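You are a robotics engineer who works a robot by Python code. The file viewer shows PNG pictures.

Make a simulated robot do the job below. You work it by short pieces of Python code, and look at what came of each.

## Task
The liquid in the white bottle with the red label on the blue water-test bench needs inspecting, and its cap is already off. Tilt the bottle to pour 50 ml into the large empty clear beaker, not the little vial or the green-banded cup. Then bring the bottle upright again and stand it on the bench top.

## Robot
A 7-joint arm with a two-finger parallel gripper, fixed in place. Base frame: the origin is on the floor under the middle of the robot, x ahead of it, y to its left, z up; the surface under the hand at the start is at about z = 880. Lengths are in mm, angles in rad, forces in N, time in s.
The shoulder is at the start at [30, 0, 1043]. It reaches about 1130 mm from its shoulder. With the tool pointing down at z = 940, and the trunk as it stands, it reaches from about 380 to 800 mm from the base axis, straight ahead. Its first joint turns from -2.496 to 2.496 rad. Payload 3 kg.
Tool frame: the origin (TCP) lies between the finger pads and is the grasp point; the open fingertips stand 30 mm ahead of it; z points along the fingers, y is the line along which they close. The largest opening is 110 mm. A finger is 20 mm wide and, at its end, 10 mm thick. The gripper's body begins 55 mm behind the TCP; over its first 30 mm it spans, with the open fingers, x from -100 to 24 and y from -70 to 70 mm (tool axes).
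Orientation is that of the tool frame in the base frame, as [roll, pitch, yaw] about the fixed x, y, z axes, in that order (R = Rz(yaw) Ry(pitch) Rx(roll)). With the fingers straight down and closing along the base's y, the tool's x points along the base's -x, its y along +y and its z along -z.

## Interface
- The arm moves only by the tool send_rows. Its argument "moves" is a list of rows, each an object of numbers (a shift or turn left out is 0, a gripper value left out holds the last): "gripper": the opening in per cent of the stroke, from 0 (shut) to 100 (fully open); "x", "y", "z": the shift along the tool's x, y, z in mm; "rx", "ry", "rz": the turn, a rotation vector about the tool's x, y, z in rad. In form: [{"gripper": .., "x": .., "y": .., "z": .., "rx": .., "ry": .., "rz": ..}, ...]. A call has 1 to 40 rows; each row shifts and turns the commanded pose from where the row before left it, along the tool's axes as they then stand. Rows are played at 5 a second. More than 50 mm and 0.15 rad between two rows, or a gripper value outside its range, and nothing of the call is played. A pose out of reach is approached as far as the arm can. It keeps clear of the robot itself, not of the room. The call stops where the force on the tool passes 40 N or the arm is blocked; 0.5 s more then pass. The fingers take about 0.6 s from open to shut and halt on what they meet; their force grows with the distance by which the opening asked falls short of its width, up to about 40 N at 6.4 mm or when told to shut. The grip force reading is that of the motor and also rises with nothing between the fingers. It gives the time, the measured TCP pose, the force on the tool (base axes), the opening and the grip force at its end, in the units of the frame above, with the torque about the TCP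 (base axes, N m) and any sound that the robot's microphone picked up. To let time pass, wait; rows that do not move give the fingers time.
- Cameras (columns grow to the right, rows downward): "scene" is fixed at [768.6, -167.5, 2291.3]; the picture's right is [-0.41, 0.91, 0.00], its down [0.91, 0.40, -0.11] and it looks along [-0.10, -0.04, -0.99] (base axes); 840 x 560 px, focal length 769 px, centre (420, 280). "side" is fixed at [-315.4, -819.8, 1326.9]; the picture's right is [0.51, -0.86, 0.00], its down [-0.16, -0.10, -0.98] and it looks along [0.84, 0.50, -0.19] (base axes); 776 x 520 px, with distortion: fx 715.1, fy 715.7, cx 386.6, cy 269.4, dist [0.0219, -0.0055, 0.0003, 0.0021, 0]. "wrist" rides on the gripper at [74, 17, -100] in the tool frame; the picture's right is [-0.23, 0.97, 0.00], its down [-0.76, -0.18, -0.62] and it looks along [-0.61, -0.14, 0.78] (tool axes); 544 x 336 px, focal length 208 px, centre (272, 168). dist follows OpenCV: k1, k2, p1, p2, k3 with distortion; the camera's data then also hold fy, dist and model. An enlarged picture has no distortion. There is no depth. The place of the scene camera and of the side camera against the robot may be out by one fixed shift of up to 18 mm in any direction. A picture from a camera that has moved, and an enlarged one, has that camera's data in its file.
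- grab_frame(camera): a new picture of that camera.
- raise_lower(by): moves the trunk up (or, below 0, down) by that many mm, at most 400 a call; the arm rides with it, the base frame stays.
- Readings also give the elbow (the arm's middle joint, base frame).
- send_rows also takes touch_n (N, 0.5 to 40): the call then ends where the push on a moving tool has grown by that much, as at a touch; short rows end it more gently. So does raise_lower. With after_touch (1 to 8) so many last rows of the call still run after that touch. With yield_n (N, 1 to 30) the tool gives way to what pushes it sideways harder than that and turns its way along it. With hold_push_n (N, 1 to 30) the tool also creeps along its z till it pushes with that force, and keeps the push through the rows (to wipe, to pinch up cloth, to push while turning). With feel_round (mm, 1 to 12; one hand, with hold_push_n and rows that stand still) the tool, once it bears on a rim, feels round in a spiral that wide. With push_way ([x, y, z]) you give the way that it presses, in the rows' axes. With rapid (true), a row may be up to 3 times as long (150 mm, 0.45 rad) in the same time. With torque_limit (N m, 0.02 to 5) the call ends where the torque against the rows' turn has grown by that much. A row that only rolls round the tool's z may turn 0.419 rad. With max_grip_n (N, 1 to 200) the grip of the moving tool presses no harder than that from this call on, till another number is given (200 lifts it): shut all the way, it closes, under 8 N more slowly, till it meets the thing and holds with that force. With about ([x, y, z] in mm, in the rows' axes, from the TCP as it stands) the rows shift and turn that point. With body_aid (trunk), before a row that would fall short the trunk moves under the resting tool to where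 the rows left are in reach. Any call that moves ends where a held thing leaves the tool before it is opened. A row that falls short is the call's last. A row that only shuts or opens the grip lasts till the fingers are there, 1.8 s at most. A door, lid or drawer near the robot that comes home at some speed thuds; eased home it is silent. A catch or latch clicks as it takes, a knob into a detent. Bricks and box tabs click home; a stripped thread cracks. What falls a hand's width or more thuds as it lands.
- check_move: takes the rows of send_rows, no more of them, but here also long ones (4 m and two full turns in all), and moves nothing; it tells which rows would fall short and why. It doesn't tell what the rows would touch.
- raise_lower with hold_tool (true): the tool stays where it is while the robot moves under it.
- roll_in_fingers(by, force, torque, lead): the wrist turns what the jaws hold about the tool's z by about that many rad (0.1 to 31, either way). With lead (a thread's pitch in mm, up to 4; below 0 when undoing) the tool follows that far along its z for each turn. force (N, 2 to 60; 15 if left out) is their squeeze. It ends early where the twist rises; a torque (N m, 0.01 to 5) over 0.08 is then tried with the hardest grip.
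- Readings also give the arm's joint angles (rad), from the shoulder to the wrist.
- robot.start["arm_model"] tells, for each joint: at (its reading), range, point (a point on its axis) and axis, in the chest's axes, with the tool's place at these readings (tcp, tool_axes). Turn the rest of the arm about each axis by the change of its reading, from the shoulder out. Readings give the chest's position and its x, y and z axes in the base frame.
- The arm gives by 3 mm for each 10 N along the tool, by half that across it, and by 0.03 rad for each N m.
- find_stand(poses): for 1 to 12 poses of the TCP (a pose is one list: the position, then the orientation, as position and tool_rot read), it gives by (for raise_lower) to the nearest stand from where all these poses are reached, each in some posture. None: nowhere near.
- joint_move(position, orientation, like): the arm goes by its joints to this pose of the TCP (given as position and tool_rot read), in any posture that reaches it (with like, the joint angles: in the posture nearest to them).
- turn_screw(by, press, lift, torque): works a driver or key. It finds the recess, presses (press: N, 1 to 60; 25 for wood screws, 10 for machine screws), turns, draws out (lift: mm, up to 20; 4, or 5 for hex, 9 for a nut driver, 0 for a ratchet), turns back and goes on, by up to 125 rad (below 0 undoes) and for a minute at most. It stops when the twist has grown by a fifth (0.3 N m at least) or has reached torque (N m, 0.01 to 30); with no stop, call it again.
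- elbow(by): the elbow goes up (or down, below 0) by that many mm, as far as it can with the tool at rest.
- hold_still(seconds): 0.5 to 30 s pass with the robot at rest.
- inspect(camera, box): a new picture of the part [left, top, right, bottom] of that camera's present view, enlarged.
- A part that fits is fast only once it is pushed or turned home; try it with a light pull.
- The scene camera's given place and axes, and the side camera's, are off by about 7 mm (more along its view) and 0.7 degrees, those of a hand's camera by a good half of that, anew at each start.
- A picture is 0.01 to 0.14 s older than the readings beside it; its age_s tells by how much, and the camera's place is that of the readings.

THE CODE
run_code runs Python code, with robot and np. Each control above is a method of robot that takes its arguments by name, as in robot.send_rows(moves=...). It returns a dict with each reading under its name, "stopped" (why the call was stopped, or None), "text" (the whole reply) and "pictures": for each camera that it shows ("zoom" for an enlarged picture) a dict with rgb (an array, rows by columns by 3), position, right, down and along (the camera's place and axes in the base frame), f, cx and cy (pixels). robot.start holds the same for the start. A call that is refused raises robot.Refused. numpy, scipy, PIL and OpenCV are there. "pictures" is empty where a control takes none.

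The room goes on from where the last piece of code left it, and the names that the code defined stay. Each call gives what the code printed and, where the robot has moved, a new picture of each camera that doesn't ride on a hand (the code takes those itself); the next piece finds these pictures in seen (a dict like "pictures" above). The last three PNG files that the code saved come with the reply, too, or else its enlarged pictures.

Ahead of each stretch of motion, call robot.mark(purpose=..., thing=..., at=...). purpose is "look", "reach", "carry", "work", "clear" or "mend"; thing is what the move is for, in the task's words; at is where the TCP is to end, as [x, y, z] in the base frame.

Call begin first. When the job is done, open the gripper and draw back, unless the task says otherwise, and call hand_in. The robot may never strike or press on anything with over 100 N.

Request:
begin()

```text
The code runs in /workdir/runs/start0.
t: 0.0
position: [540.5, -60.4, 1213.2]
tool_rot: [3.141, 0.0, -3.141]
force: [-0.8, -0.3, -0.3]
moment: [-0.02, 0.0, -0.04]
grip_width: 110.0
gripper_force: 0.0
joint angles: [0.038, 0.133, 0.07, 0.358, -0.134, 0.436, -0.058]
elbow: [326.9, -48.3, 1555.6]
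trunk travel left (down, up): [-421.0, 69.0]
chest position: [1.1, 0.1, 1127.3]
chest axes: [[1.0, -0.0002, -0.0005], [0.0002, 1.0, 0.0], [0.0005, 0.0, 1.0]]
at 0 s; pictures: scene, side
```

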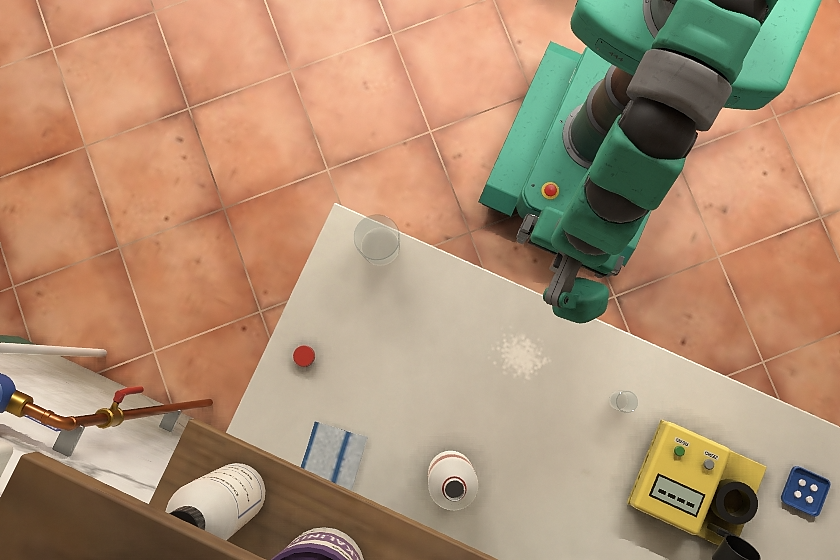

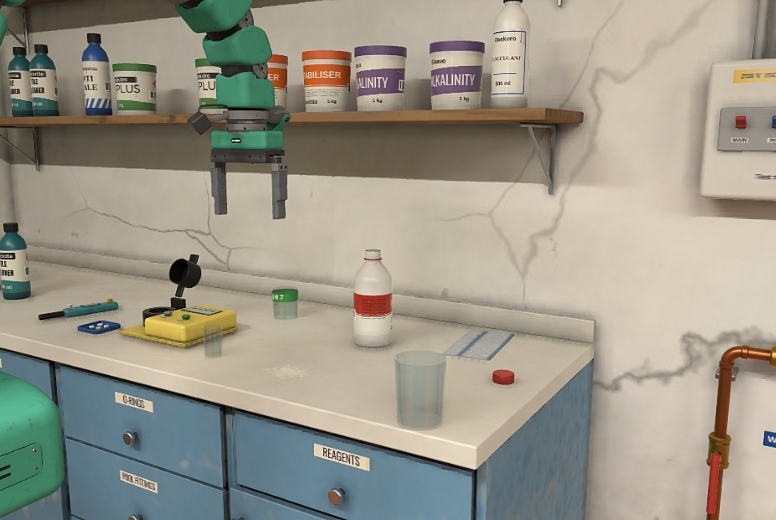

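```python
import json
print({k:(v if k not in('pictures',) else {c:{kk:vv for kk,vv in p.items() if kk!='rgb'} for c,p in v.items()}) for k,v in robot.start.items()})
from PIL import Image
r=robot.inspect(camera='side',box=[330,235,470,445])
print(r['text']); z1=r['pictures']['zoom']; print({k:v for k,v in z1.items() if k!='rgb'}, z1['rgb'].shape)
Image.fromarray(z1['rgb']).save('z1.png')
r=robot.inspect(camera='scene',box=[400,430,510,530])
z2=r['pictures']['zoom'];Image.fromarray(z2['rgb']).save('z2.png');print({k:v for k,v in z2.items() if k!='rgb'}, z2['rgb'].shape)
r=robot.inspect(camera='scene',box=[325,190,435,290])
z3=r['pictures']['zoom'];Image.fromarray(z3['rgb']).save('z3.png');print({k:v for k,v in z3.items() if k!='rgb'}, z3['rgb'].shape)
```

```text
{'stopped': None, 'text': 't: 0.0\nposition: [540.5, -60.4, 1213.2]\ntool_rot: [3.141, 0.0, -3.141]\nforce: [-0.8, -0.3, -0.3]\nmoment: [-0.02, 0.0, -0.04]\ngrip_width: 110.0\ngripper_force: 0.0\njoint angles: [0.038, 0.133, 0.07, 0.358, -0.134, 0.436, -0.058]\nelbow: [326.9, -48.3, 1555.6]\ntrunk travel left (down, up): [-421.0, 69.0]\nchest position: [1.1, 0.1, 1127.3]\nchest axes: [[1.0, -0.0002, -0.0005], [0.0002, 1.0, 0.0], [0.0005, 0.0, 1.0]]', 't': 0.0, 'position': [540.5, -60.4, 1213.2], 'tool_rot': [3.141, 0.0, -3.141], 'force': [-0.8, -0.3, -0.3], 'moment': [-0.02, 0.0, -0.04], 'grip_width': 110.0, 'gripper_force': 0.0, 'joint angles': [0.038, 0.133, 0.07, 0.358, -0.134, 0.436, -0.058], 'elbow': [326.9, -48.3, 1555.6], 'trunk travel left (down, up)': [-421.0, 69.0], 'chest position': [1.1, 0.1, 1127.3], 'chest axes': [[1.0, -0.0002, -0.0005], [0.0002, 1.0, 0.0], [0.0005, 0.0, 1.0]], 'pictures': {'scene': {'position': array([ 768.6, -167.5, 2291.3]), 'right': array([-0.4066,  0.9136,  0.    ]), 'down':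 array([ 0.9081,  0.4041, -0.1101]), 'along': array([-0.1006, -0.0448, -0.9939]), 'f': 769.3, 'cx': 420.0, 'cy': 280.0, 'age_s': 0.063}, 'wrist': {'position': array([ 466.6,  -44.1, 1313.2]), 'right': array([ 0.2283,  0.9736, -0.0011]), 'down': array([ 0.7624, -0.178 ,  0.6222]), 'along': array([ 0.6056, -0.1429, -0.7829]), 'f': 207.7, 'cx': 272.0, 'cy': 168.0, 'age_s': 0.03}, 'side': {'position': array([-315.4, -819.8, 1326.9]), 'right': array([ 0.5121, -0.8589,  0.    ]), 'down': array([-0.1637, -0.0976, -0.9817]), 'along': array([ 0.8432,  0.5027, -0.1906]), 'f': 715.1, 'cx': 386.6, 'cy': 269.4, 'fy': 715.7, 'dist': array([ 0.0219, -0.0055,  0.0003,  0.0021,  0.    ]), 'model': 'radial', 'age_s': 0.088}}, 'arm_model': {'at': [0.03822, 0.13282, 0.07016, 0.35832, -0.13387, 0.43616, -0.05812], 'range': [[-2.46091, 2.46091], [-0.41888, 0.64577], [-0.62832, 0.62832], [-0.29671, 0.64577], [-2.86234, 2.86234], [-0.68068, 0.68068], [-3.00197, 3.00197]], 'point': [[29.4, 0.0, -83.5], [57.7, -1.1, 142.3], [113.2, -8.2, 274.8], [324.5, -48.2, 430.2], [393.9, -52.3, 411.6], [540.2, -60.8, 283.8], [540.3, -60.8, 223.8]], 'axis': [[0.0005, 0.0, -1.0], [0.1147, 2.9978, 0.0], [1.8424, -0.0705, -0.7749], [0.368, 3.9495, 0.5157], [0.9644, -0.0561, -0.2586], [0.1743, 2.9949, 0.0002], [0.0008, 0.0, -1.0]], 'slides': [False, False, False, False, False, False, False], 'tcp': [540.4, -60.8, 88.8], 'tool_axes': [[-1.0, 0.0, -0.0008], [0.0, 1.0, 0.0], [0.0008, 0.0, -1.0]]}}
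2.48 times; it has an f, cx and cy of its own
{'position': array([-315.4, -819.8, 1326.9]), 'right': array([ 0.5121, -0.8589,  0.    ]), 'down': array([-0.1637, -0.0976, -0.9817]), 'along': array([ 0.8432,  0.5027, -0.1906]), 'f': 1772.9, 'cx': 354.9, 'cy': 85.0, 'age_s': 0.088} (519, 776, 3)
{'position': array([ 768.6, -167.5, 2291.3]), 'right': array([-0.4066,  0.9136,  0.    ]), 'down': array([ 0.9081,  0.4041, -0.1101]), 'along': array([-0.1006, -0.0448, -0.9939]), 'f': 4308.0, 'cx': 224.0, 'cy': -840.0, 'age_s': 0.063} (560, 840, 3)
{'position': array([ 768.6, -167.5, 2291.3]), 'right': array([-0.4066,  0.9136,  0.    ]), 'down': array([ 0.9081,  0.4041, -0.1101]), 'along': array([-0.1006, -0.0448, -0.9939]), 'f': 4308.0, 'cx': 644.0, 'cy': 504.0, 'age_s': 0.063} (560, 840, 3)
at 0 s; pictures: z1.png, z2.png, z3.png
```

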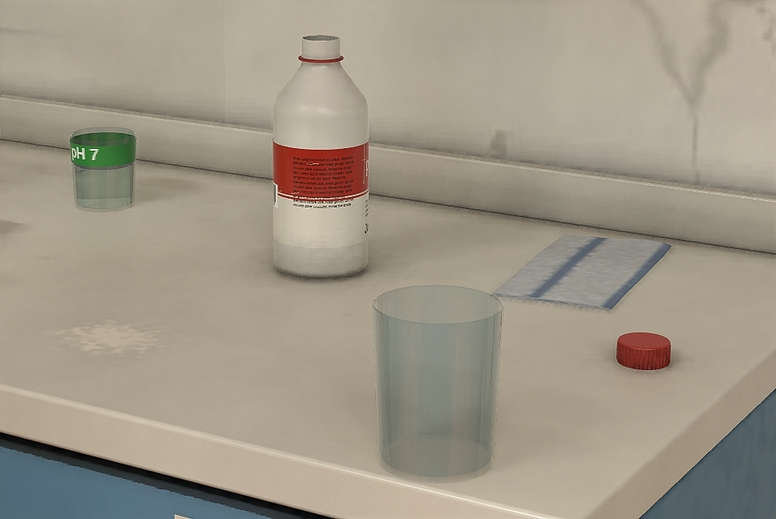

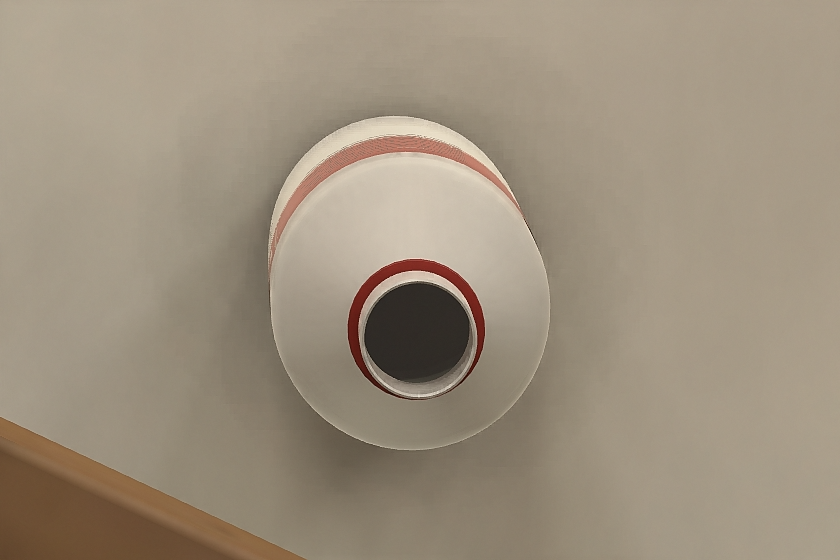

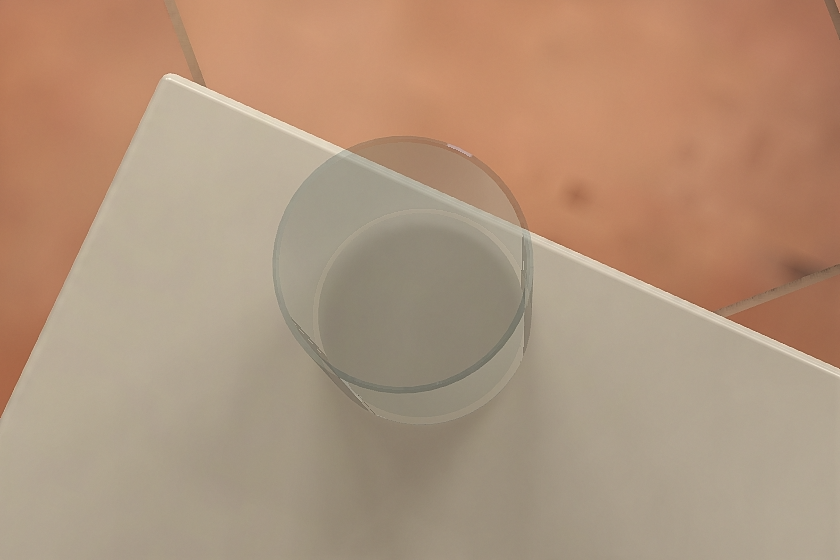

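```python
def zoom(cam,box,name):
    r=robot.inspect(camera=cam,box=box); z=r['pictures']['zoom']; Image.fromarray(z['rgb']).save(name); print(name,{k:z[k] for k in('f','cx','cy')},z['rgb'].shape); return z
zb=zoom('side',[300,240,450,355],'zb.png')
zk=zoom('side',[355,342,485,435],'zk.png')
w0=robot.grab_frame(camera='wrist')['pictures']['wrist']; Image.fromarray(w0['rgb']).resize((1088,672),Image.LANCZOS).save('w0.png')
```

```text
zb.png {'f': 3233.7, 'cx': 440.6, 'cy': 132.9} (519, 776, 3)
zk.png {'f': 4002.2, 'cx': 201.6, 'cy': -405.5} (519, 776, 3)
at 0 s; pictures: zb.png, zk.png, w0.png
```

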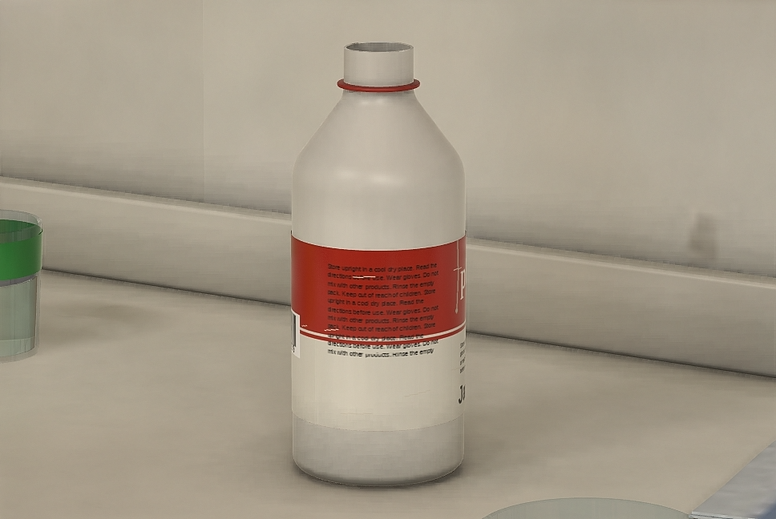

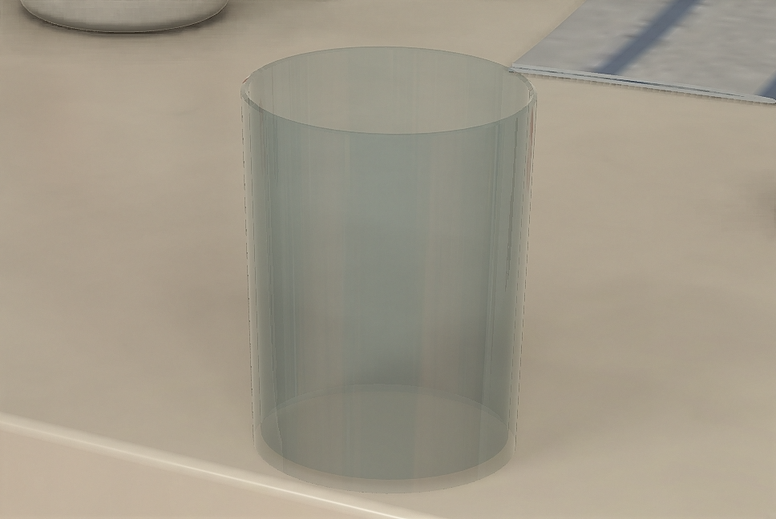

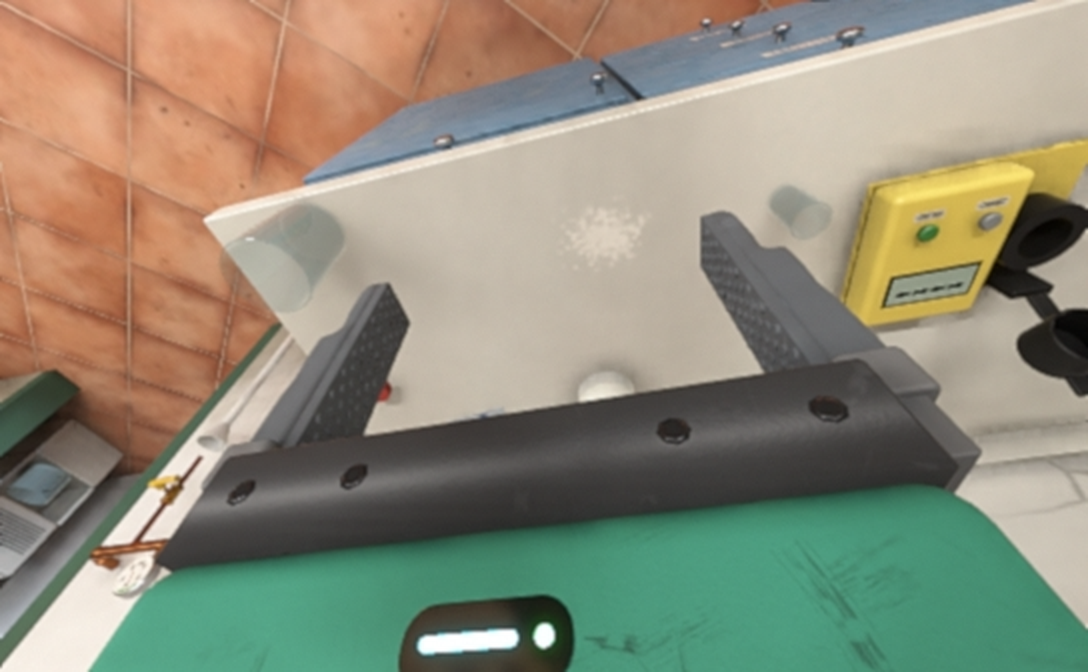

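```python
import cv2
from scipy.spatial.transform import Rotation as Rot
from scipy.optimize import least_squares
def ray(p,u,v):
    if 'dist' in p and p.get('dist') is not None:
        K=np.array([[p['f'],0,p['cx']],[0,p.get('fy',p['f']),p['cy']],[0,0,1]])
        x,y=cv2.undistortPoints(np.array([[[u,v]]],float),K,np.array(p['dist']))[0,0]
    else: x=(u-p['cx'])/p['f']; y=(v-p['cy'])/p['f']
    d=np.array(p['along'])+x*np.array(p['right'])+y*np.array(p['down']); return np.array(p['position'],float),d/np.linalg.norm(d)
def proj(p,X):
    X=np.atleast_2d(X)-np.array(p['position']); z=X@np.array(p['along']); x=X@np.array(p['right'])/z; y=X@np.array(p['down'])/z
    if p.get('dist') is not None:
        k1,k2,p1,p2,k3=p['dist']; r2=x*x+y*y; s=1+k1*r2+k2*r2*r2
        x,y=x*s+2*p1*x*y+p2*(r2+2*x*x), y*s+p1*(r2+2*y*y)+2*p2*x*y
    return np.stack([p['f']*x+p['cx'],p.get('fy',p['f'])*y+p['cy']],1)
def tri(*rs):
    A=np.zeros((3,3));b=np.zeros(3)
    for o,d in rs:
        M=np.eye(3)-np.outer(d,d);A+=M;b+=M@o
    X=np.linalg.solve(A,b)
    return X,[np.linalg.norm(np.cross(X-o,d)) for o,d in rs]
def onz(r,z): o,d=r; return o+d*(z-o[2])/d[2]
print('mouth',tri(ray(zb,378.5,47),ray(z2,420.5,339)))
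print('beaker top',tri(ray(zk,389,91),ray(z3,403.5,264)))
print('beaker bottom',tri(ray(zk,384,438),ray(z3,422,317)))
print('corner',tri(ray(robot.start['pictures']['side'],475,447),ray(z3,165,74)))
print('corner', onz(ray(z3,165,74),880), onz(ray(robot.start['pictures']['side'],475,447),880), onz(ray(w0,102,109.5),880))
zf=zoom('side',[180,130,320,230],'zf.png')
zg=zoom('scene',[500,200,650,330],'zg.png')
```

```text
mouth (array([ 923.17076035,  -43.92554219, 1083.35170587]), [np.float64(3.7408278744855843), np.float64(3.7408278744853343)])
beaker top (array([ 601.11672481, -327.46050522,  987.86608576]), [np.float64(4.353734562043528), np.float64(4.353734562043532)])
beaker bottom (array([ 601.70985692, -326.60257998,  887.5833032 ]), [np.float64(4.345292090550031), np.float64(4.345292090550159)])
corner (array([ 561.5338705 , -437.97883261,  886.39990669]), [np.float64(3.9417201149055594), np.float64(3.941720114905434)])
corner [ 558.92154891 -435.59498654  880.        ] [ 576.85887175 -435.64365618  880.        ] [ 558.92183047 -446.70735176  880.        ]
zf.png {'f': 3720.8, 'cx': 1098.6, 'cy': 724.1} (519, 776, 3)
zg.png {'f': 3313.9, 'cx': -247.7, 'cy': 344.6} (560, 840, 3)
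at 0 s; pictures: zf.png, zg.png
```

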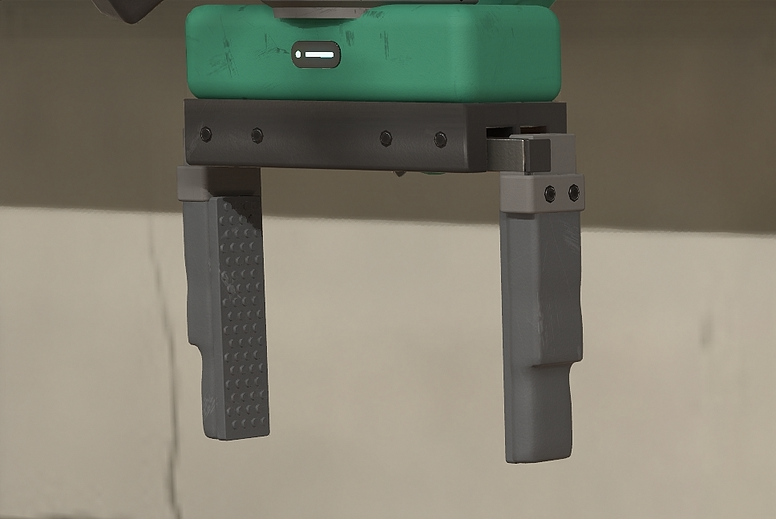

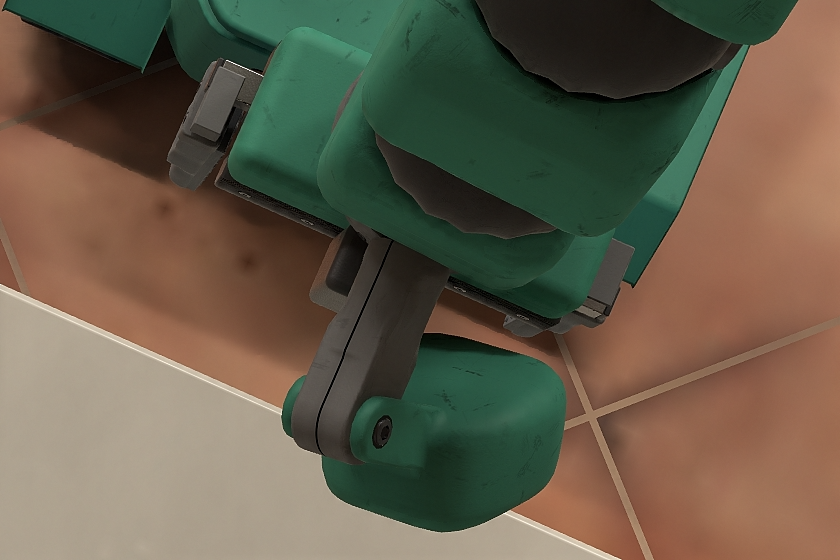

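```python
P=np.array([[530.5,-5.4,1183.2],[550.5,-5.4,1183.2],[530.5,-115.4,1183.2],[530.5,-125.4,1183.2],[550.5,-125.4,1183.2],[550.5,-115.4,1183.2],[550.5,4.6,1183.2]])
print(proj(zf,P)); print(proj(zg,P)); print(proj(w0,P)*2)
am=robot.start['arm_model']
for a in am: print(a,am[a])
```

```text
[[237.02137101 475.33840442]
 [282.13013772 468.49404661]
 [514.613191   499.2622625 ]
 [541.24577884 501.55755438]
 [584.17731908 493.94051832]
 [557.75461909 491.71449362]
 [258.36312734 466.49175494]]
[[478.21349532 259.49565589]
 [455.37509526 313.27234066]
 [178.46000014 128.69237073]
 [151.34008719 116.85806767]
 [128.02470098 170.12102615]
 [155.18397347 181.9978579 ]
 [482.79670975 325.26389536]]
[[705.33275146 215.77009607]
 [704.94279357 268.74455126]
 [393.22242887 282.29860856]
 [368.04781157 287.66475547]
 [392.57726483 329.80398458]
 [416.09400245 325.20706673]
 [734.29383251 263.00717744]]
at [0.03822, 0.13282, 0.07016, 0.35832, -0.13387, 0.43616, -0.05812]
range [[-2.46091, 2.46091], [-0.41888, 0.64577], [-0.62832, 0.62832], [-0.29671, 0.64577], [-2.86234, 2.86234], [-0.68068, 0.68068], [-3.00197, 3.00197]]
point [[29.4, 0.0, -83.5], [57.7, -1.1, 142.3], [113.2, -8.2, 274.8], [324.5, -48.2, 430.2], [393.9, -52.3, 411.6], [540.2, -60.8, 283.8], [540.3, -60.8, 223.8]]
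axis [[0.0005, 0.0, -1.0], [0.1147, 2.9978, 0.0], [1.8424, -0.0705, -0.7749], [0.368, 3.9495, 0.5157], [0.9644, -0.0561, -0.2586], [0.1743, 2.9949, 0.0002], [0.0008, 0.0, -1.0]]
slides [False, False, False, False, False, False, False]
tcp [540.4, -60.8, 88.8]
tool_axes [[-1.0, 0.0, -0.0008], [0.0, 1.0, 0.0], [0.0008, 0.0, -1.0]]
at 0 s; pictures: none, as the robot has not moved
```

```python
zm=zoom('side',[110,290,250,385],'zm.png')
zn=zoom('scene',[600,380,780,550],'zn.png')
im=Image.fromarray(w0['rgb']).resize((544*4,336*4),Image.BICUBIC)
a=im.crop((380,360,880,860)); b=im.crop((1480,260,2176,760)); c=Image.new('RGB',(1196,500)); c.paste(a,(0,0)); c.paste(b,(500,0)); c.save('w0c.png')
```

```text
zm.png {'f': 3917.5, 'cx': 1519.0, 'cy': -112.7} (519, 776, 3)
zn.png {'f': 2534.1, 'cx': -469.4, 'cy': -329.4} (560, 840, 3)
at 0 s; pictures: zm.png, zn.png, w0c.png
```

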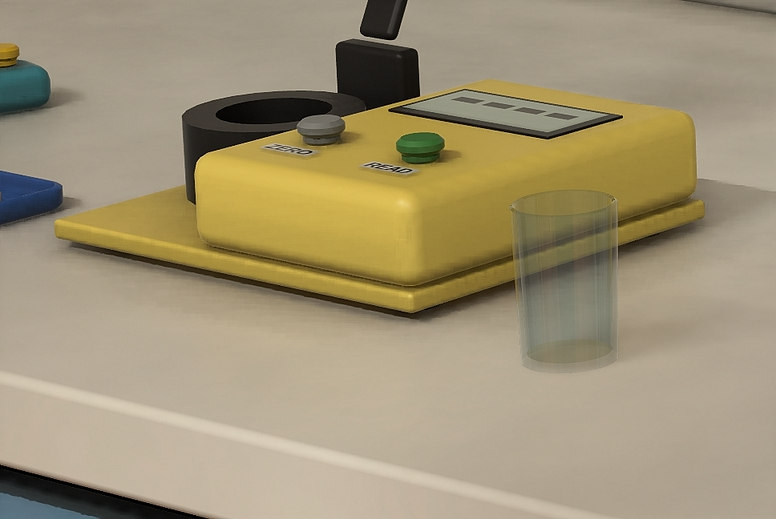

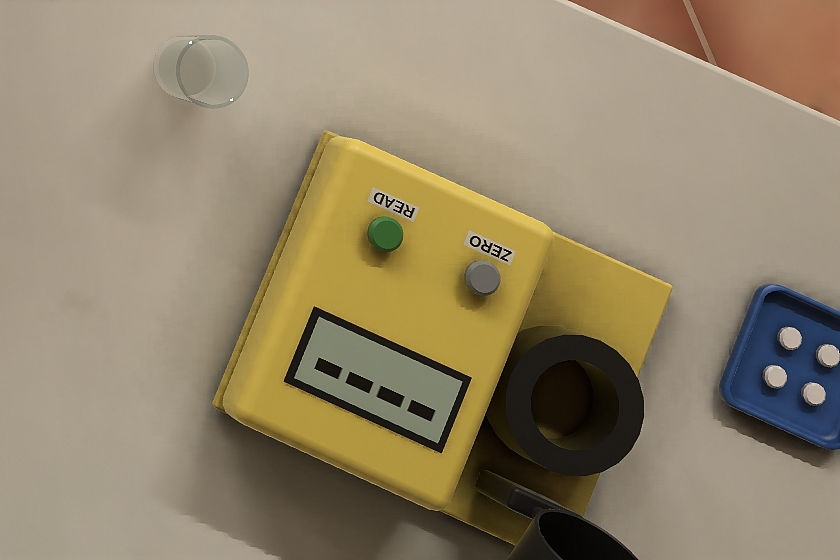

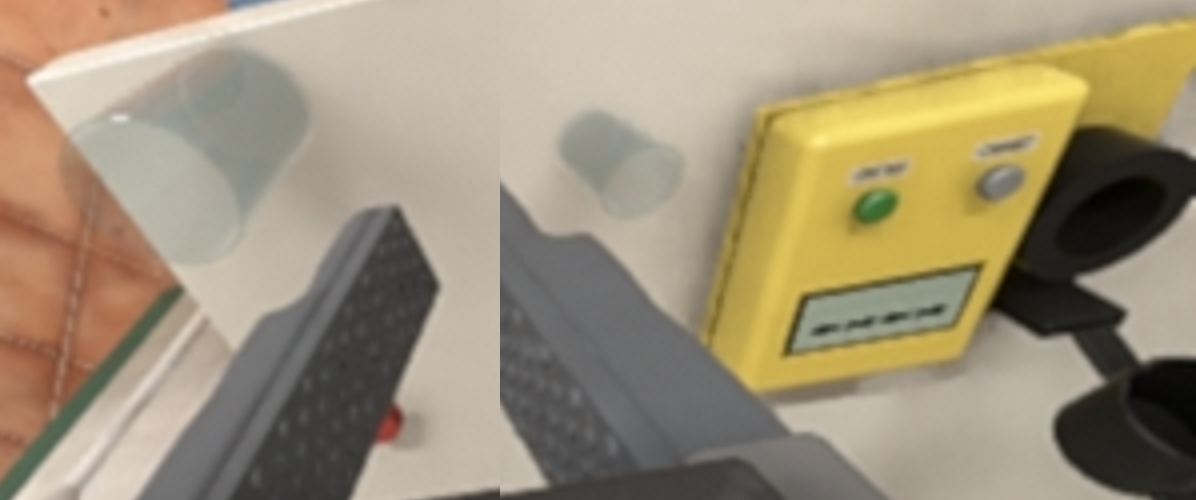

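```python
side0=robot.start['pictures']['side']; scene0=robot.start['pictures']['scene']
def Rtool(r): return Rot.from_euler('xyz',r['tool_rot']).as_matrix()
for p in (zb,zk,zf,zm,z1,side0): p['cam']='side'
for p in (z2,z3,zg,zn,scene0): p['cam']='scene'
w0['cam']='wrist'; w0['R']=Rtool(robot.start)
wb=lambda u,v:((u-500+1480)/4,(v+260)/4); wa=lambda u,v:((u+380)/4,(v+360)/4)
obs={
'green':[(zm,420.5,139,2),(zn,386,233,1.5),(w0,*wb(876,206),.6)],
'grey':[(zm,320.5,121,2),(zn,483.5,277,1.5),(w0,*wb(1002,182),.6)],
'd1':[(zm,548,138,2),(zn,315,307,1.5),(w0,*wb(801,296),.6)],
'd2':[(zm,387,107,2),(zn,471,377,1.5),(w0,*wb(985,263),.6)],
'd3':[(zm,461,87,3),(zn,442,453,1.5),(w0,*wb(962,320),.6)],
'd4':[(zm,623,116,2),(zn,284,382,1.5),(w0,*wb(784,356),.6)],
'vial':[(zm,564,203,2),(zn,212.5,72,1.5),(w0,*wb(643,181),.7)],
'ktop':[(zk,389,90,2),(z3,403.5,264,2),(w0,*wa(154,191),1.5)],
'kbot':[(zk,384,436,3),(z3,422,317,3)],
'corner':[(side0,475,447,1),(z3,165,74,3),(w0,*wa(26,78),1)],
'mouth':[(zb,378.5,47,1.5),(z2,420.5,339,2)],
}
known=[(zf,220,440,2,P[0]),(zf,269,435,2,P[1]),(zf,506,461,3,P[2]),(zf,572,458,3,P[4]),
(w0,351,108.5,.8,P[0]),(w0,351.5,134,.8,P[1]),(w0,*wa(398,205),.8,P[2]),(w0,*wa(439,286),.8,P[5])]
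def corr(p,c):
    q=dict(p); k=p['cam']
    if k=='wrist':
        dt=p['R']@c[15:18]; R=Rot.from_rotvec(p['R']@c[18:21]).as_matrix()
    else:
        i=3 if k=='scene' else 9
        dt=c[:3]+c[i:i+3]; R=Rot.from_rotvec(c[i+3:i+6]).as_matrix()
    q['position']=np.array(p['position'])+dt
    for a in('right','down','along'): q[a]=R@np.array(p[a])
    return q
sig=np.array([9]*3+[4.5]*3+[.007]*3+[4.5]*3+[.007]*3+[2.5]*3+[.004]*3)
def BA(extra=None):
    names=list(obs); X0=np.array([tri(*[ray(o[0],o[1],o[2]) for o in obs[n]])[0] for n in names])
    def res(x):
        c=x[:21]*sig; X=x[21:].reshape(-1,3); r=[x[:21]]
        for n,Xi in zip(names,X):
            for p,u,v,s in obs[n]: r.append((proj(corr(p,c),Xi)[0]-[u,v])/s)
        for p,u,v,s,Xi in known: r.append((proj(corr(p,c),Xi)[0]-[u,v])/s)
        D=dict(zip(names,X))
        r.append([(D['corner'][2]-880)/5,(D['corner'][2]-D['kbot'][2])/1.5,(D['green'][2]-D['grey'][2])/.5])
        r.append((D['ktop']-D['kbot'])[:2]/.7)
        if extra: r.append(extra(D,c))
        return np.concatenate(r)
    s=least_squares(res,np.r_[np.zeros(21),X0.ravel()],loss='soft_l1')
    cov=np.linalg.inv(s.jac.T@s.jac); sd=np.sqrt(np.diag(cov))[21:].reshape(-1,3)
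    D=dict(zip(names,s.x[21:].reshape(-1,3)))
    for n,e in zip(names,sd): print(n,D[n].round(1),e.round(1))
    print('cost',s.cost,(s.x[:21]).round(1)); 
    return s.x[:21]*sig,D
np.set_printoptions(suppress=True,precision=3,linewidth=150)
C,D=BA()
print(proj(corr(zg,C),P))
# bottle profile
zbc=corr(zb,C); B=D['mouth']
def prof(p,cen,ul,ur,v):
    o,d=ray(p,(ul+ur)/2,v); n=cen[:2]-o[:2]; n/=np.linalg.norm(n); t=((cen[:2]-o[:2])@n)/(d[:2]@n); X=o+t*d
    return X.round(1), round((ur-ul)/p['f']*((X-o)@p['along'])/2,1)
for a in [(344,413,47),(337,420,85),(343,413,97),(320,437,128),(297,461,160),(291,466,185),(291,466,235),(293,464,410),(294,463,460)]: print(a,prof(zbc,B,*a))
zkc=corr(zk,C)
for a in [(240,537.5,90),(252,517,436),(259,509,431)]: print(a,prof(zkc,D['ktop'],*a))
print('shelf corner',tri(ray(corr(side0,C),545,109),ray(corr(scene0,C),189,420)))
print('cap',onz(ray(corr(scene0,C),304,356),895),'cup',onz(ray(corr(side0,C),286,317),880))
```

```text
green [720.4 281.7 935.2] [2.5 3.1 3. ]
grey [720.6 336.  935.1] [2.6 3.4 3. ]
d1 [770.5 265.  927.2] [2.8 3.1 3.1]
d2 [770.2 351.8 928.2] [2.9 3.6 3.3]
d3 [811.2 353.6 927.4] [3.2 3.8 3.6]
d4 [812.1 265.1 927.1] [3.  3.1 3.3]
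vial [680.6 168.4 935.9] [2.1 2.4 2.5]
ktop [ 600.2 -337.2  979.9] [1.9 1.8 1.6]
kbot [ 600.3 -337.   880.5] [2.  1.9 2.2]
corner [ 560.8 -447.6  879.7] [2.2 2.3 2.3]
mouth [ 920.2  -55.  1074.4] [2.8 1.9 2.4]
cost 14.627104881524819 [ 0.1 -0.3 -1.3  0.  -0.6 -0.8 -0.9  0.1  0.1  0.   0.4  0.2 -0.3 -0.3 -0.2 -0.2  0.4  0.1 -0.2 -0.2 -0.5]
[[525.441 268.934]
 [502.29  323.531]
 [220.702 136.155]
 [193.153 124.151]
 [169.522 178.179]
 [197.111 190.23 ]
 [530.189 335.717]]
(344, 413, 47) (array([ 920.3,  -55.2, 1074.4]), np.float64(15.7))
(337, 420, 85) (array([ 920.3,  -55.2, 1056.8]), np.float64(18.9))
(343, 413, 97) (array([ 920.1,  -55. , 1051.3]), np.float64(16.0))
(320, 437, 128) (array([ 920.3,  -55.1, 1036.9]), np.float64(26.8))
(297, 461, 160) (array([ 920.4,  -55.3, 1021.9]), np.float64(37.6))
(291, 466, 185) (array([ 920.2,  -55.1, 1010.2]), np.float64(40.2))
(291, 466, 235) (array([920.2, -55.1, 986.7]), np.float64(40.3))
(293, 464, 410) (array([920.2, -55. , 903.3]), np.float64(39.8))
(294, 463, 460) (array([920.2, -55. , 879.1]), np.float64(39.4))
(240, 537.5, 90) (array([ 600.2, -337.2,  979.9]), np.float64(40.1))
(252, 517, 436) (array([ 600.2, -337.2,  880.9]), np.float64(36.3))
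(259, 509, 431) (array([ 600.1, -337.1,  882.4]), np.float64(34.3))
shelf corner (array([ 938.588, -401.479, 1353.982]), [np.float64(1.2747019742286156), np.float64(1.2747019742285743)])
cap [ 838.026 -378.377  895.   ] cup [983.797 228.179 880.   ]
at 0 s; pictures: none, as the robot has not moved
```

```python
def Rside(yaw,pitch):
    z=np.array([np.cos(yaw)*np.cos(pitch),np.sin(yaw)*np.cos(pitch),-np.sin(pitch)]); y=np.array([-np.sin(yaw),np.cos(yaw),0]); return np.stack([np.cross(y,z),y,z],1)
def pose(p,R): return [float(a) for a in list(p)+list(Rot.from_matrix(R).as_euler('xyz'))]
def rows_from(p0,R0,poses,grips=None):
    rows=[]; p,R=np.array(p0,float),R0
    for i,(q,Q) in enumerate(poses):
        d=R.T@(np.array(q)-p); w=Rot.from_matrix(R.T@Q).as_rotvec()
        row=dict(zip(('x','y','z','rx','ry','rz'),[float(a) for a in np.r_[d,w]]))
        if grips is not None and grips[i] is not None: row['gripper']=float(grips[i])
        rows.append(row); p,R=np.array(q,float),Q
    return rows
d2r=np.pi/180
p0=np.array(robot.start['position']);R0=Rtool(robot.start)
Bc=np.array([920.2,-55.1,880.]); Kc=np.array([600.2,-337.2,880.])
def tcp_from_bottle(base,Rb,h,pit,dep):
    # Rb: bottle frame (x = approach dir, z = axis)
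    return base+Rb@np.array([-dep,0,h]), Rb@Rside(0,pit)
def pour_bottle(yaw,th,lip):
    Rb=Rot.from_euler('z',yaw).as_matrix()@Rot.from_euler('x',th).as_matrix()
    return lip-Rb@np.array([0,-15,194.5]),Rb
for pit in (5,12):
  for yaw in (-10,-25,-40):
    g=tcp_from_bottle(Bc,Rot.from_euler('z',-5*d2r).as_matrix(),108,pit*d2r,8)
    pre=(g[0]-g[1][:,2]*100,g[1]); up=(g[0]+[0,0,50],g[1])
    dirp=np.array([np.sin(yaw*d2r),-np.cos(yaw*d2r),0])
    ps=[pre,g,up]+[tcp_from_bottle(*pour_bottle(yaw*d2r,t*d2r,Kc+[0,0,H]-dirp*b),108,pit*d2r,8) for t,H,b in((30,215,60),(60,150,20),(75,130,15),(95,120,15))]
    print(pit,yaw,[p[0].round() for p in ps[3:]])
    print(robot.check_move(moves=rows_from(p0,R0,ps))['text'])
    print(robot.find_stand(poses=[pose(*p) for p in ps])['text'])
```

```text
5 -10 [array([ 613., -221., 1028.]), array([ 610., -235., 1000.]), array([ 610., -235., 1002.]), array([ 610., -237., 1022.])]
every row is in reach
by: 0.0
5 -25 [array([ 642., -228., 1028.]), array([ 636., -241., 1000.]), array([ 636., -241., 1002.]), array([ 635., -243., 1022.])]
every row is in reach
by: 0.0
5 -40 [array([ 669., -243., 1028.]), array([ 660., -254., 1000.]), array([ 660., -254., 1002.]), array([ 658., -256., 1022.])]
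every row is in reach
by: 0.0
12 -10 [array([ 613., -221., 1028.]), array([ 610., -235., 1000.]), array([ 610., -235., 1002.]), array([ 610., -237., 1022.])]
every row is in reach
by: 0.0
12 -25 [array([ 642., -228., 1028.]), array([ 636., -241., 1000.]), array([ 636., -241., 1002.]), array([ 635., -243., 1022.])]
every row is in reach
by: 0.0
12 -40 [array([ 669., -243., 1028.]), array([ 660., -254., 1000.]), array([ 660., -254., 1002.]), array([ 658., -256., 1022.])]
every row is in reach
by: 0.0
at 0 s; pictures: scene, side
```

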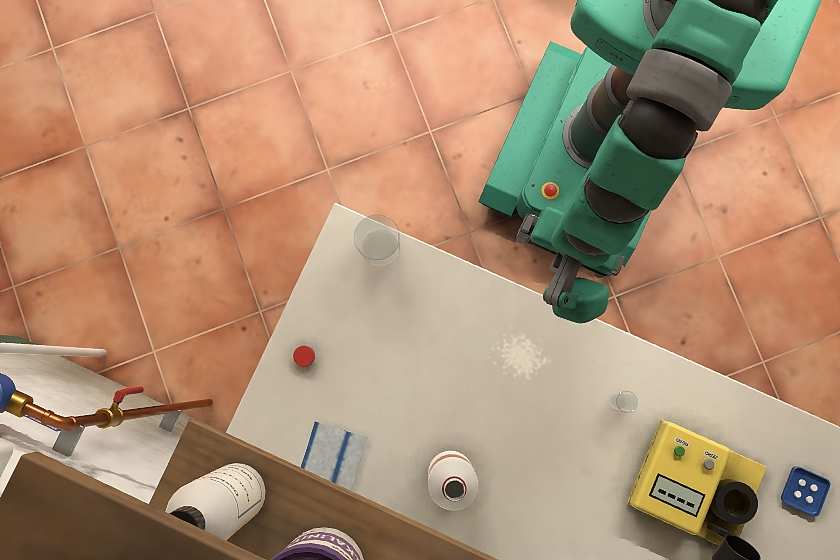

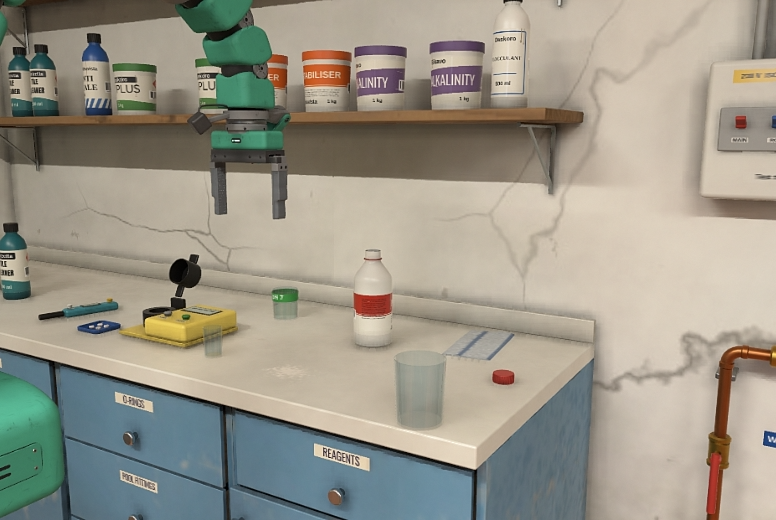

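```python
from scipy.spatial.transform import Slerp
PIT=6*d2r; HG=108; DEP=8; YG=-4*d2r
Rz=lambda a:Rot.from_euler('z',a).as_matrix()
gp,gR=tcp_from_bottle(Bc,Rz(YG),HG,PIT,DEP)
pre=gp-gR[:,2]*90
ease=lambda s:s*s*(3-2*s)
def bez(Pts,s):
    Pts=[np.array(p,float) for p in Pts]
    while len(Pts)>1: Pts=[a+(b-a)*s for a,b in zip(Pts,Pts[1:])]
    return Pts[0]
def slerp(Ra,Rb,s): return Ra@Rot.from_rotvec(Rot.from_matrix(Ra.T@Rb).as_rotvec()*s).as_matrix()
def stats(rows): return max(np.linalg.norm([r['x'],r['y'],r['z']]) for r in rows),max(np.linalg.norm([r['rx'],r['ry'],r['rz']]) for r in rows)
cmd=[p0.copy(),R0.copy()]
def go(poses,grips=None,**kw):
    global last
    rows=rows_from(cmd[0],cmd[1],poses,grips)
    last=robot.send_rows(moves=rows,**kw)
    if last['stopped']: cmd[:]=[np.array(last['position']),Rtool(last)]
    else: cmd[:]=[np.array(poses[-1][0]),poses[-1][1]]
    return last
N=18
path=[(bez([p0,p0+[60,0,-110],pre-gR[:,2]*90+[0,0,10],pre],ease(i/N)),slerp(R0,gR,ease(i/N))) for i in range(1,N+1)]
rows=rows_from(p0,R0,path); print(stats(rows)); ck=robot.check_move(moves=rows)['text']; print(ck)
if 'every row' in ck:
    robot.mark(purpose='reach',thing='white bottle with the red label',at=[float(a) for a in gp])
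    r=go(path); print(r['text'],pose(*cmd))
    w1=robot.grab_frame(camera='wrist')['pictures']['wrist']; w1['cam']='wrist'; w1['R']=Rtool(r); r1=r
    Image.fromarray(w1['rgb']).resize((1632,1008),Image.LANCZOS).save('w1.png')
```

```text
(np.float64(32.290799803754766), np.float64(0.12178618176492666))
every row is in reach
t: 4.6
position: [822.6, -50.8, 996.9]
tool_rot: [-3.136, 1.467, 3.078]
force: [0.1, 0.4, -1.3]
moment: [-0.02, 0.0, -0.01]
grip_width: 110.0
gripper_force: 0.0
joint angles: [0.087, 0.387, -0.033, 0.429, 0.045, -0.403, 0.014]
elbow: [490.6, -25.9, 1244.0]
joints allow a turn about the tool's z of: [3.142, -3.142]
trunk travel left (down, up): [-421.0, 69.0]
chest position: [1.3, 0.1, 1127.3]
chest axes: [[1.0, -0.0001, -0.0007], [0.0001, 1.0, 0.0], [0.0007, 0.0, 1.0]] [822.9305514965127, -48.29825756664768, 997.4075616940888, -3.1415926535897927, 1.466076571675237, 3.0717794835100203]
at 5 s; pictures: scene, side, w1.png
```

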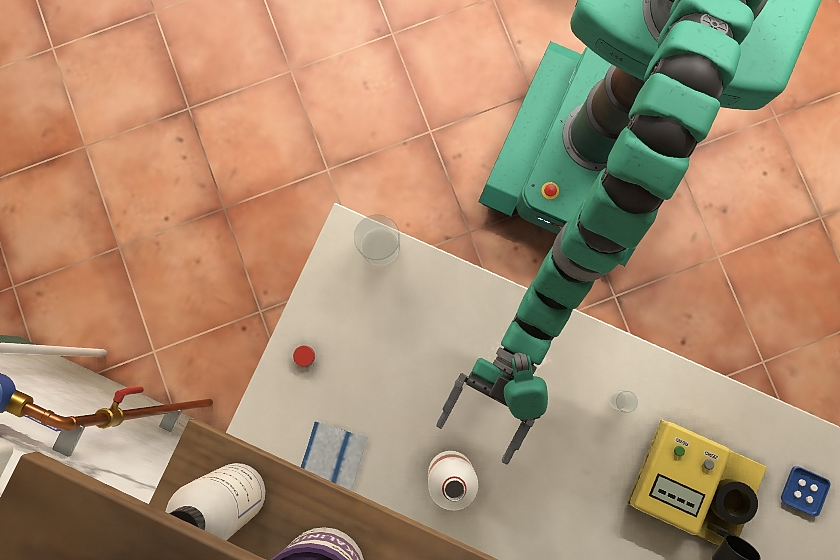

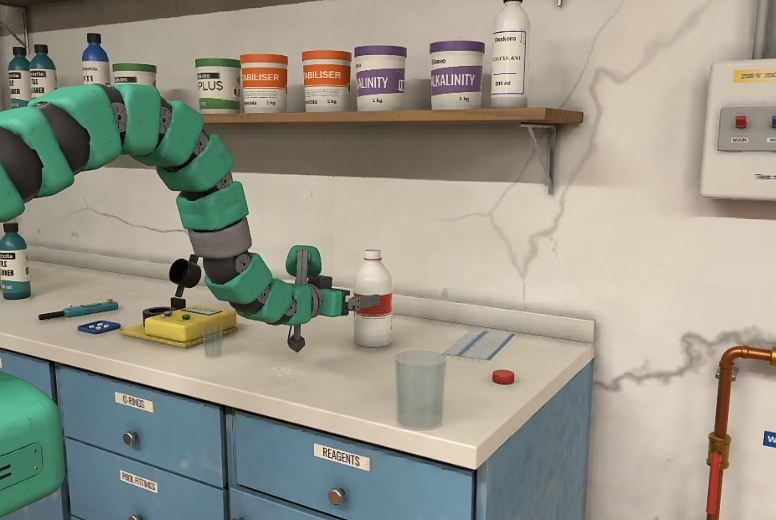

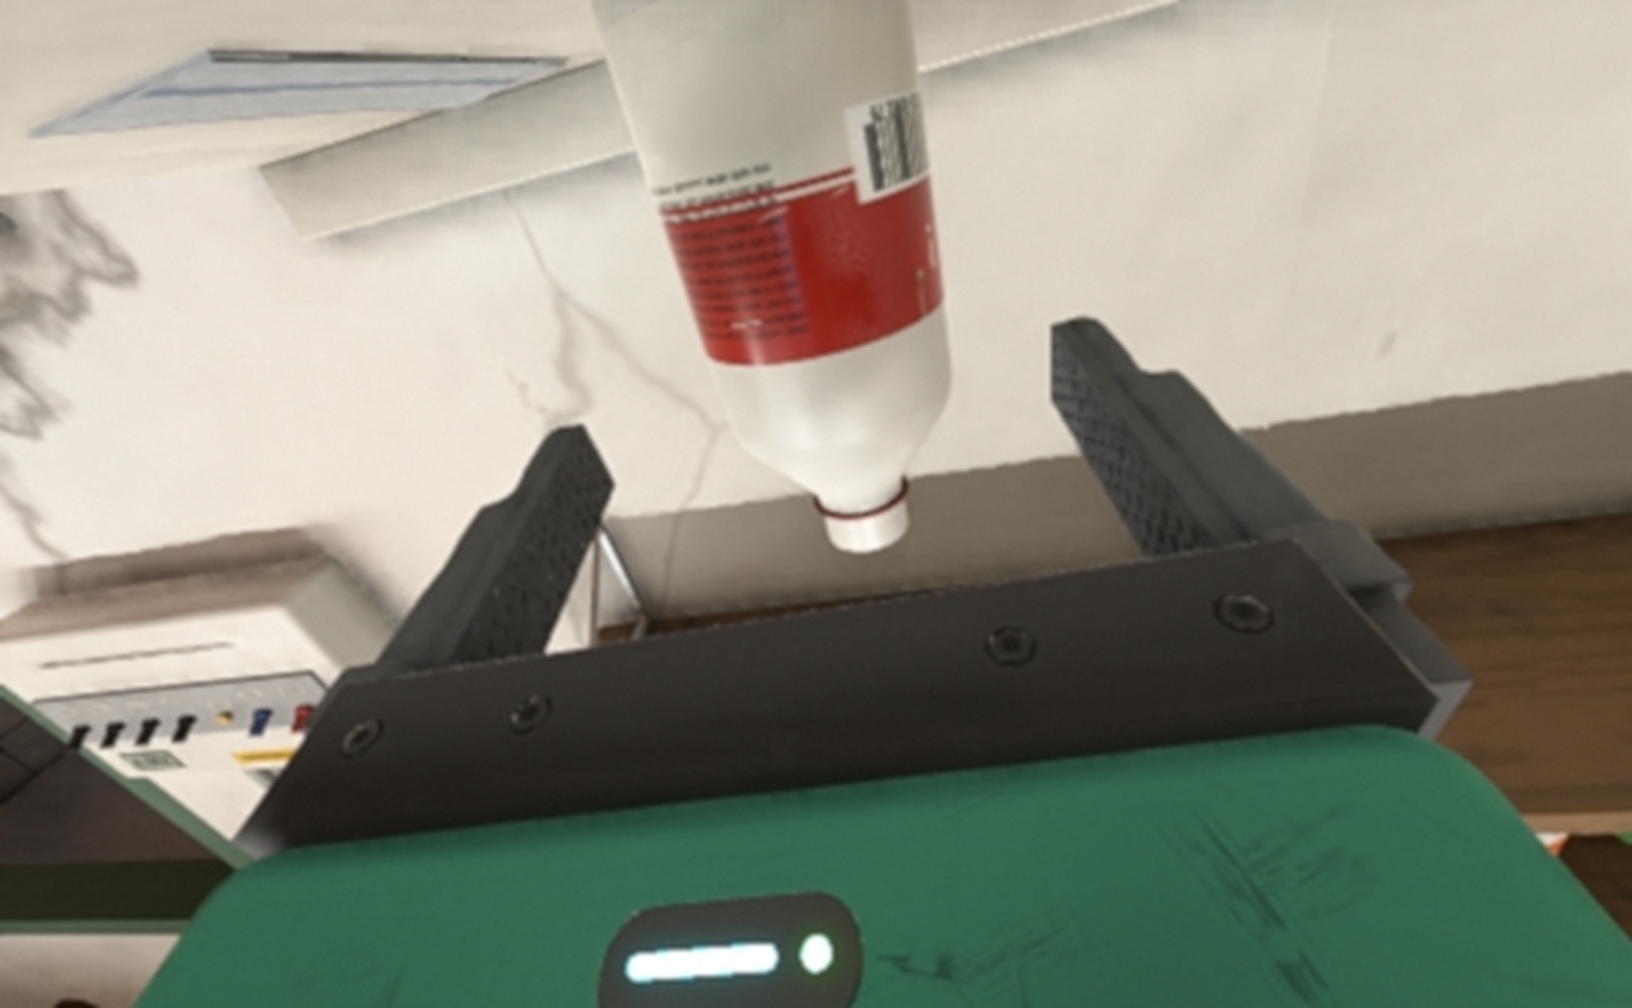

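```python
h0=robot.hold_still(seconds=4); print(h0['text'])
za=zoom('scene',[410,345,580,520],'za.png'); za['cam']='scene'
zs=zoom('side',[250,235,420,360],'zs.png'); zs['cam']='side'
PROF=[(0,38),(3,40),(60,40),(107,40),(130,40),(142,37.6),(157,26.8),(171,16),(177,18.9),(194.5,15.7)]
def circ(c,R,h,r,n=60):
    a=np.linspace(0,2*np.pi,n); return c+(R@np.stack([r*np.cos(a),r*np.sin(a),np.full(n,h)])).T
def overlay(p,curves,name,sc=1,col=(0,255,255)):
    im=np.ascontiguousarray(cv2.resize(p['rgb'],None,fx=sc,fy=sc,interpolation=cv2.INTER_CUBIC)); q=corr(p,C)
    for c in curves:
        for u,v in proj(q,c)*sc:
            if abs(u)<1e4 and abs(v)<1e4: cv2.circle(im,(int(u),int(v)),1,col,-1)
    Image.fromarray(im).save(name)
pt=np.array(h0['position']);Rt=Rtool(h0)
F=np.array([[x,y,30] for y in(-65,-55,55,65) for x in(-10,10)])@Rt.T+pt
cs=[circ(Bc,np.eye(3),h,r) for h,r in PROF if h in(0,107,130,177,194.5)]+[F]
overlay(za,cs,'za.png');overlay(zs,cs,'zs.png');overlay(w1,cs,'w1.png',3)
print(proj(corr(za,C),F),proj(corr(zs,C),F))
```

```text
t: 8.6
position: [822.2, -50.3, 997.1]
tool_rot: [-3.136, 1.467, 3.078]
force: [0.8, 1.0, 0.5]
mean force: [0.01, 0.07, 0.15]
moment: [0.01, 0.01, 0.0]
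grip_width: 110.0
gripper_force: 0.0
joint angles: [0.086, 0.387, -0.033, 0.429, 0.045, -0.403, 0.014]
elbow: [488.1, -23.7, 1245.3]
trunk travel left (down, up): [-421.0, 69.0]
chest position: [1.4, 0.1, 1127.3]
chest axes: [[1.0, 0.0, -0.0008], [0.0, 1.0, 0.0], [0.0008, 0.0, 1.0]]
za.png {'f': 2461.7, 'cx': 180.0, 'cy': -208.0} (560, 840, 3)
zs.png {'f': 2976.1, 'cx': 602.7, 'cy': 142.8} (519, 776, 3)
[[231.338 260.857]
 [232.61  254.334]
 [248.72  270.237]
 [249.72  263.563]
 [440.976 373.984]
 [438.949 365.641]
 [458.551 383.468]
 [456.245 374.971]] [[577.743 245.009]
 [575.179 287.182]
 [560.356 242.271]
 [557.828 284.279]
 [377.869 213.529]
 [375.709 253.815]
 [362.038 211.035]
 [359.909 251.172]]
at 9 s; pictures: scene, side, za.png, zs.png, w1.png
```

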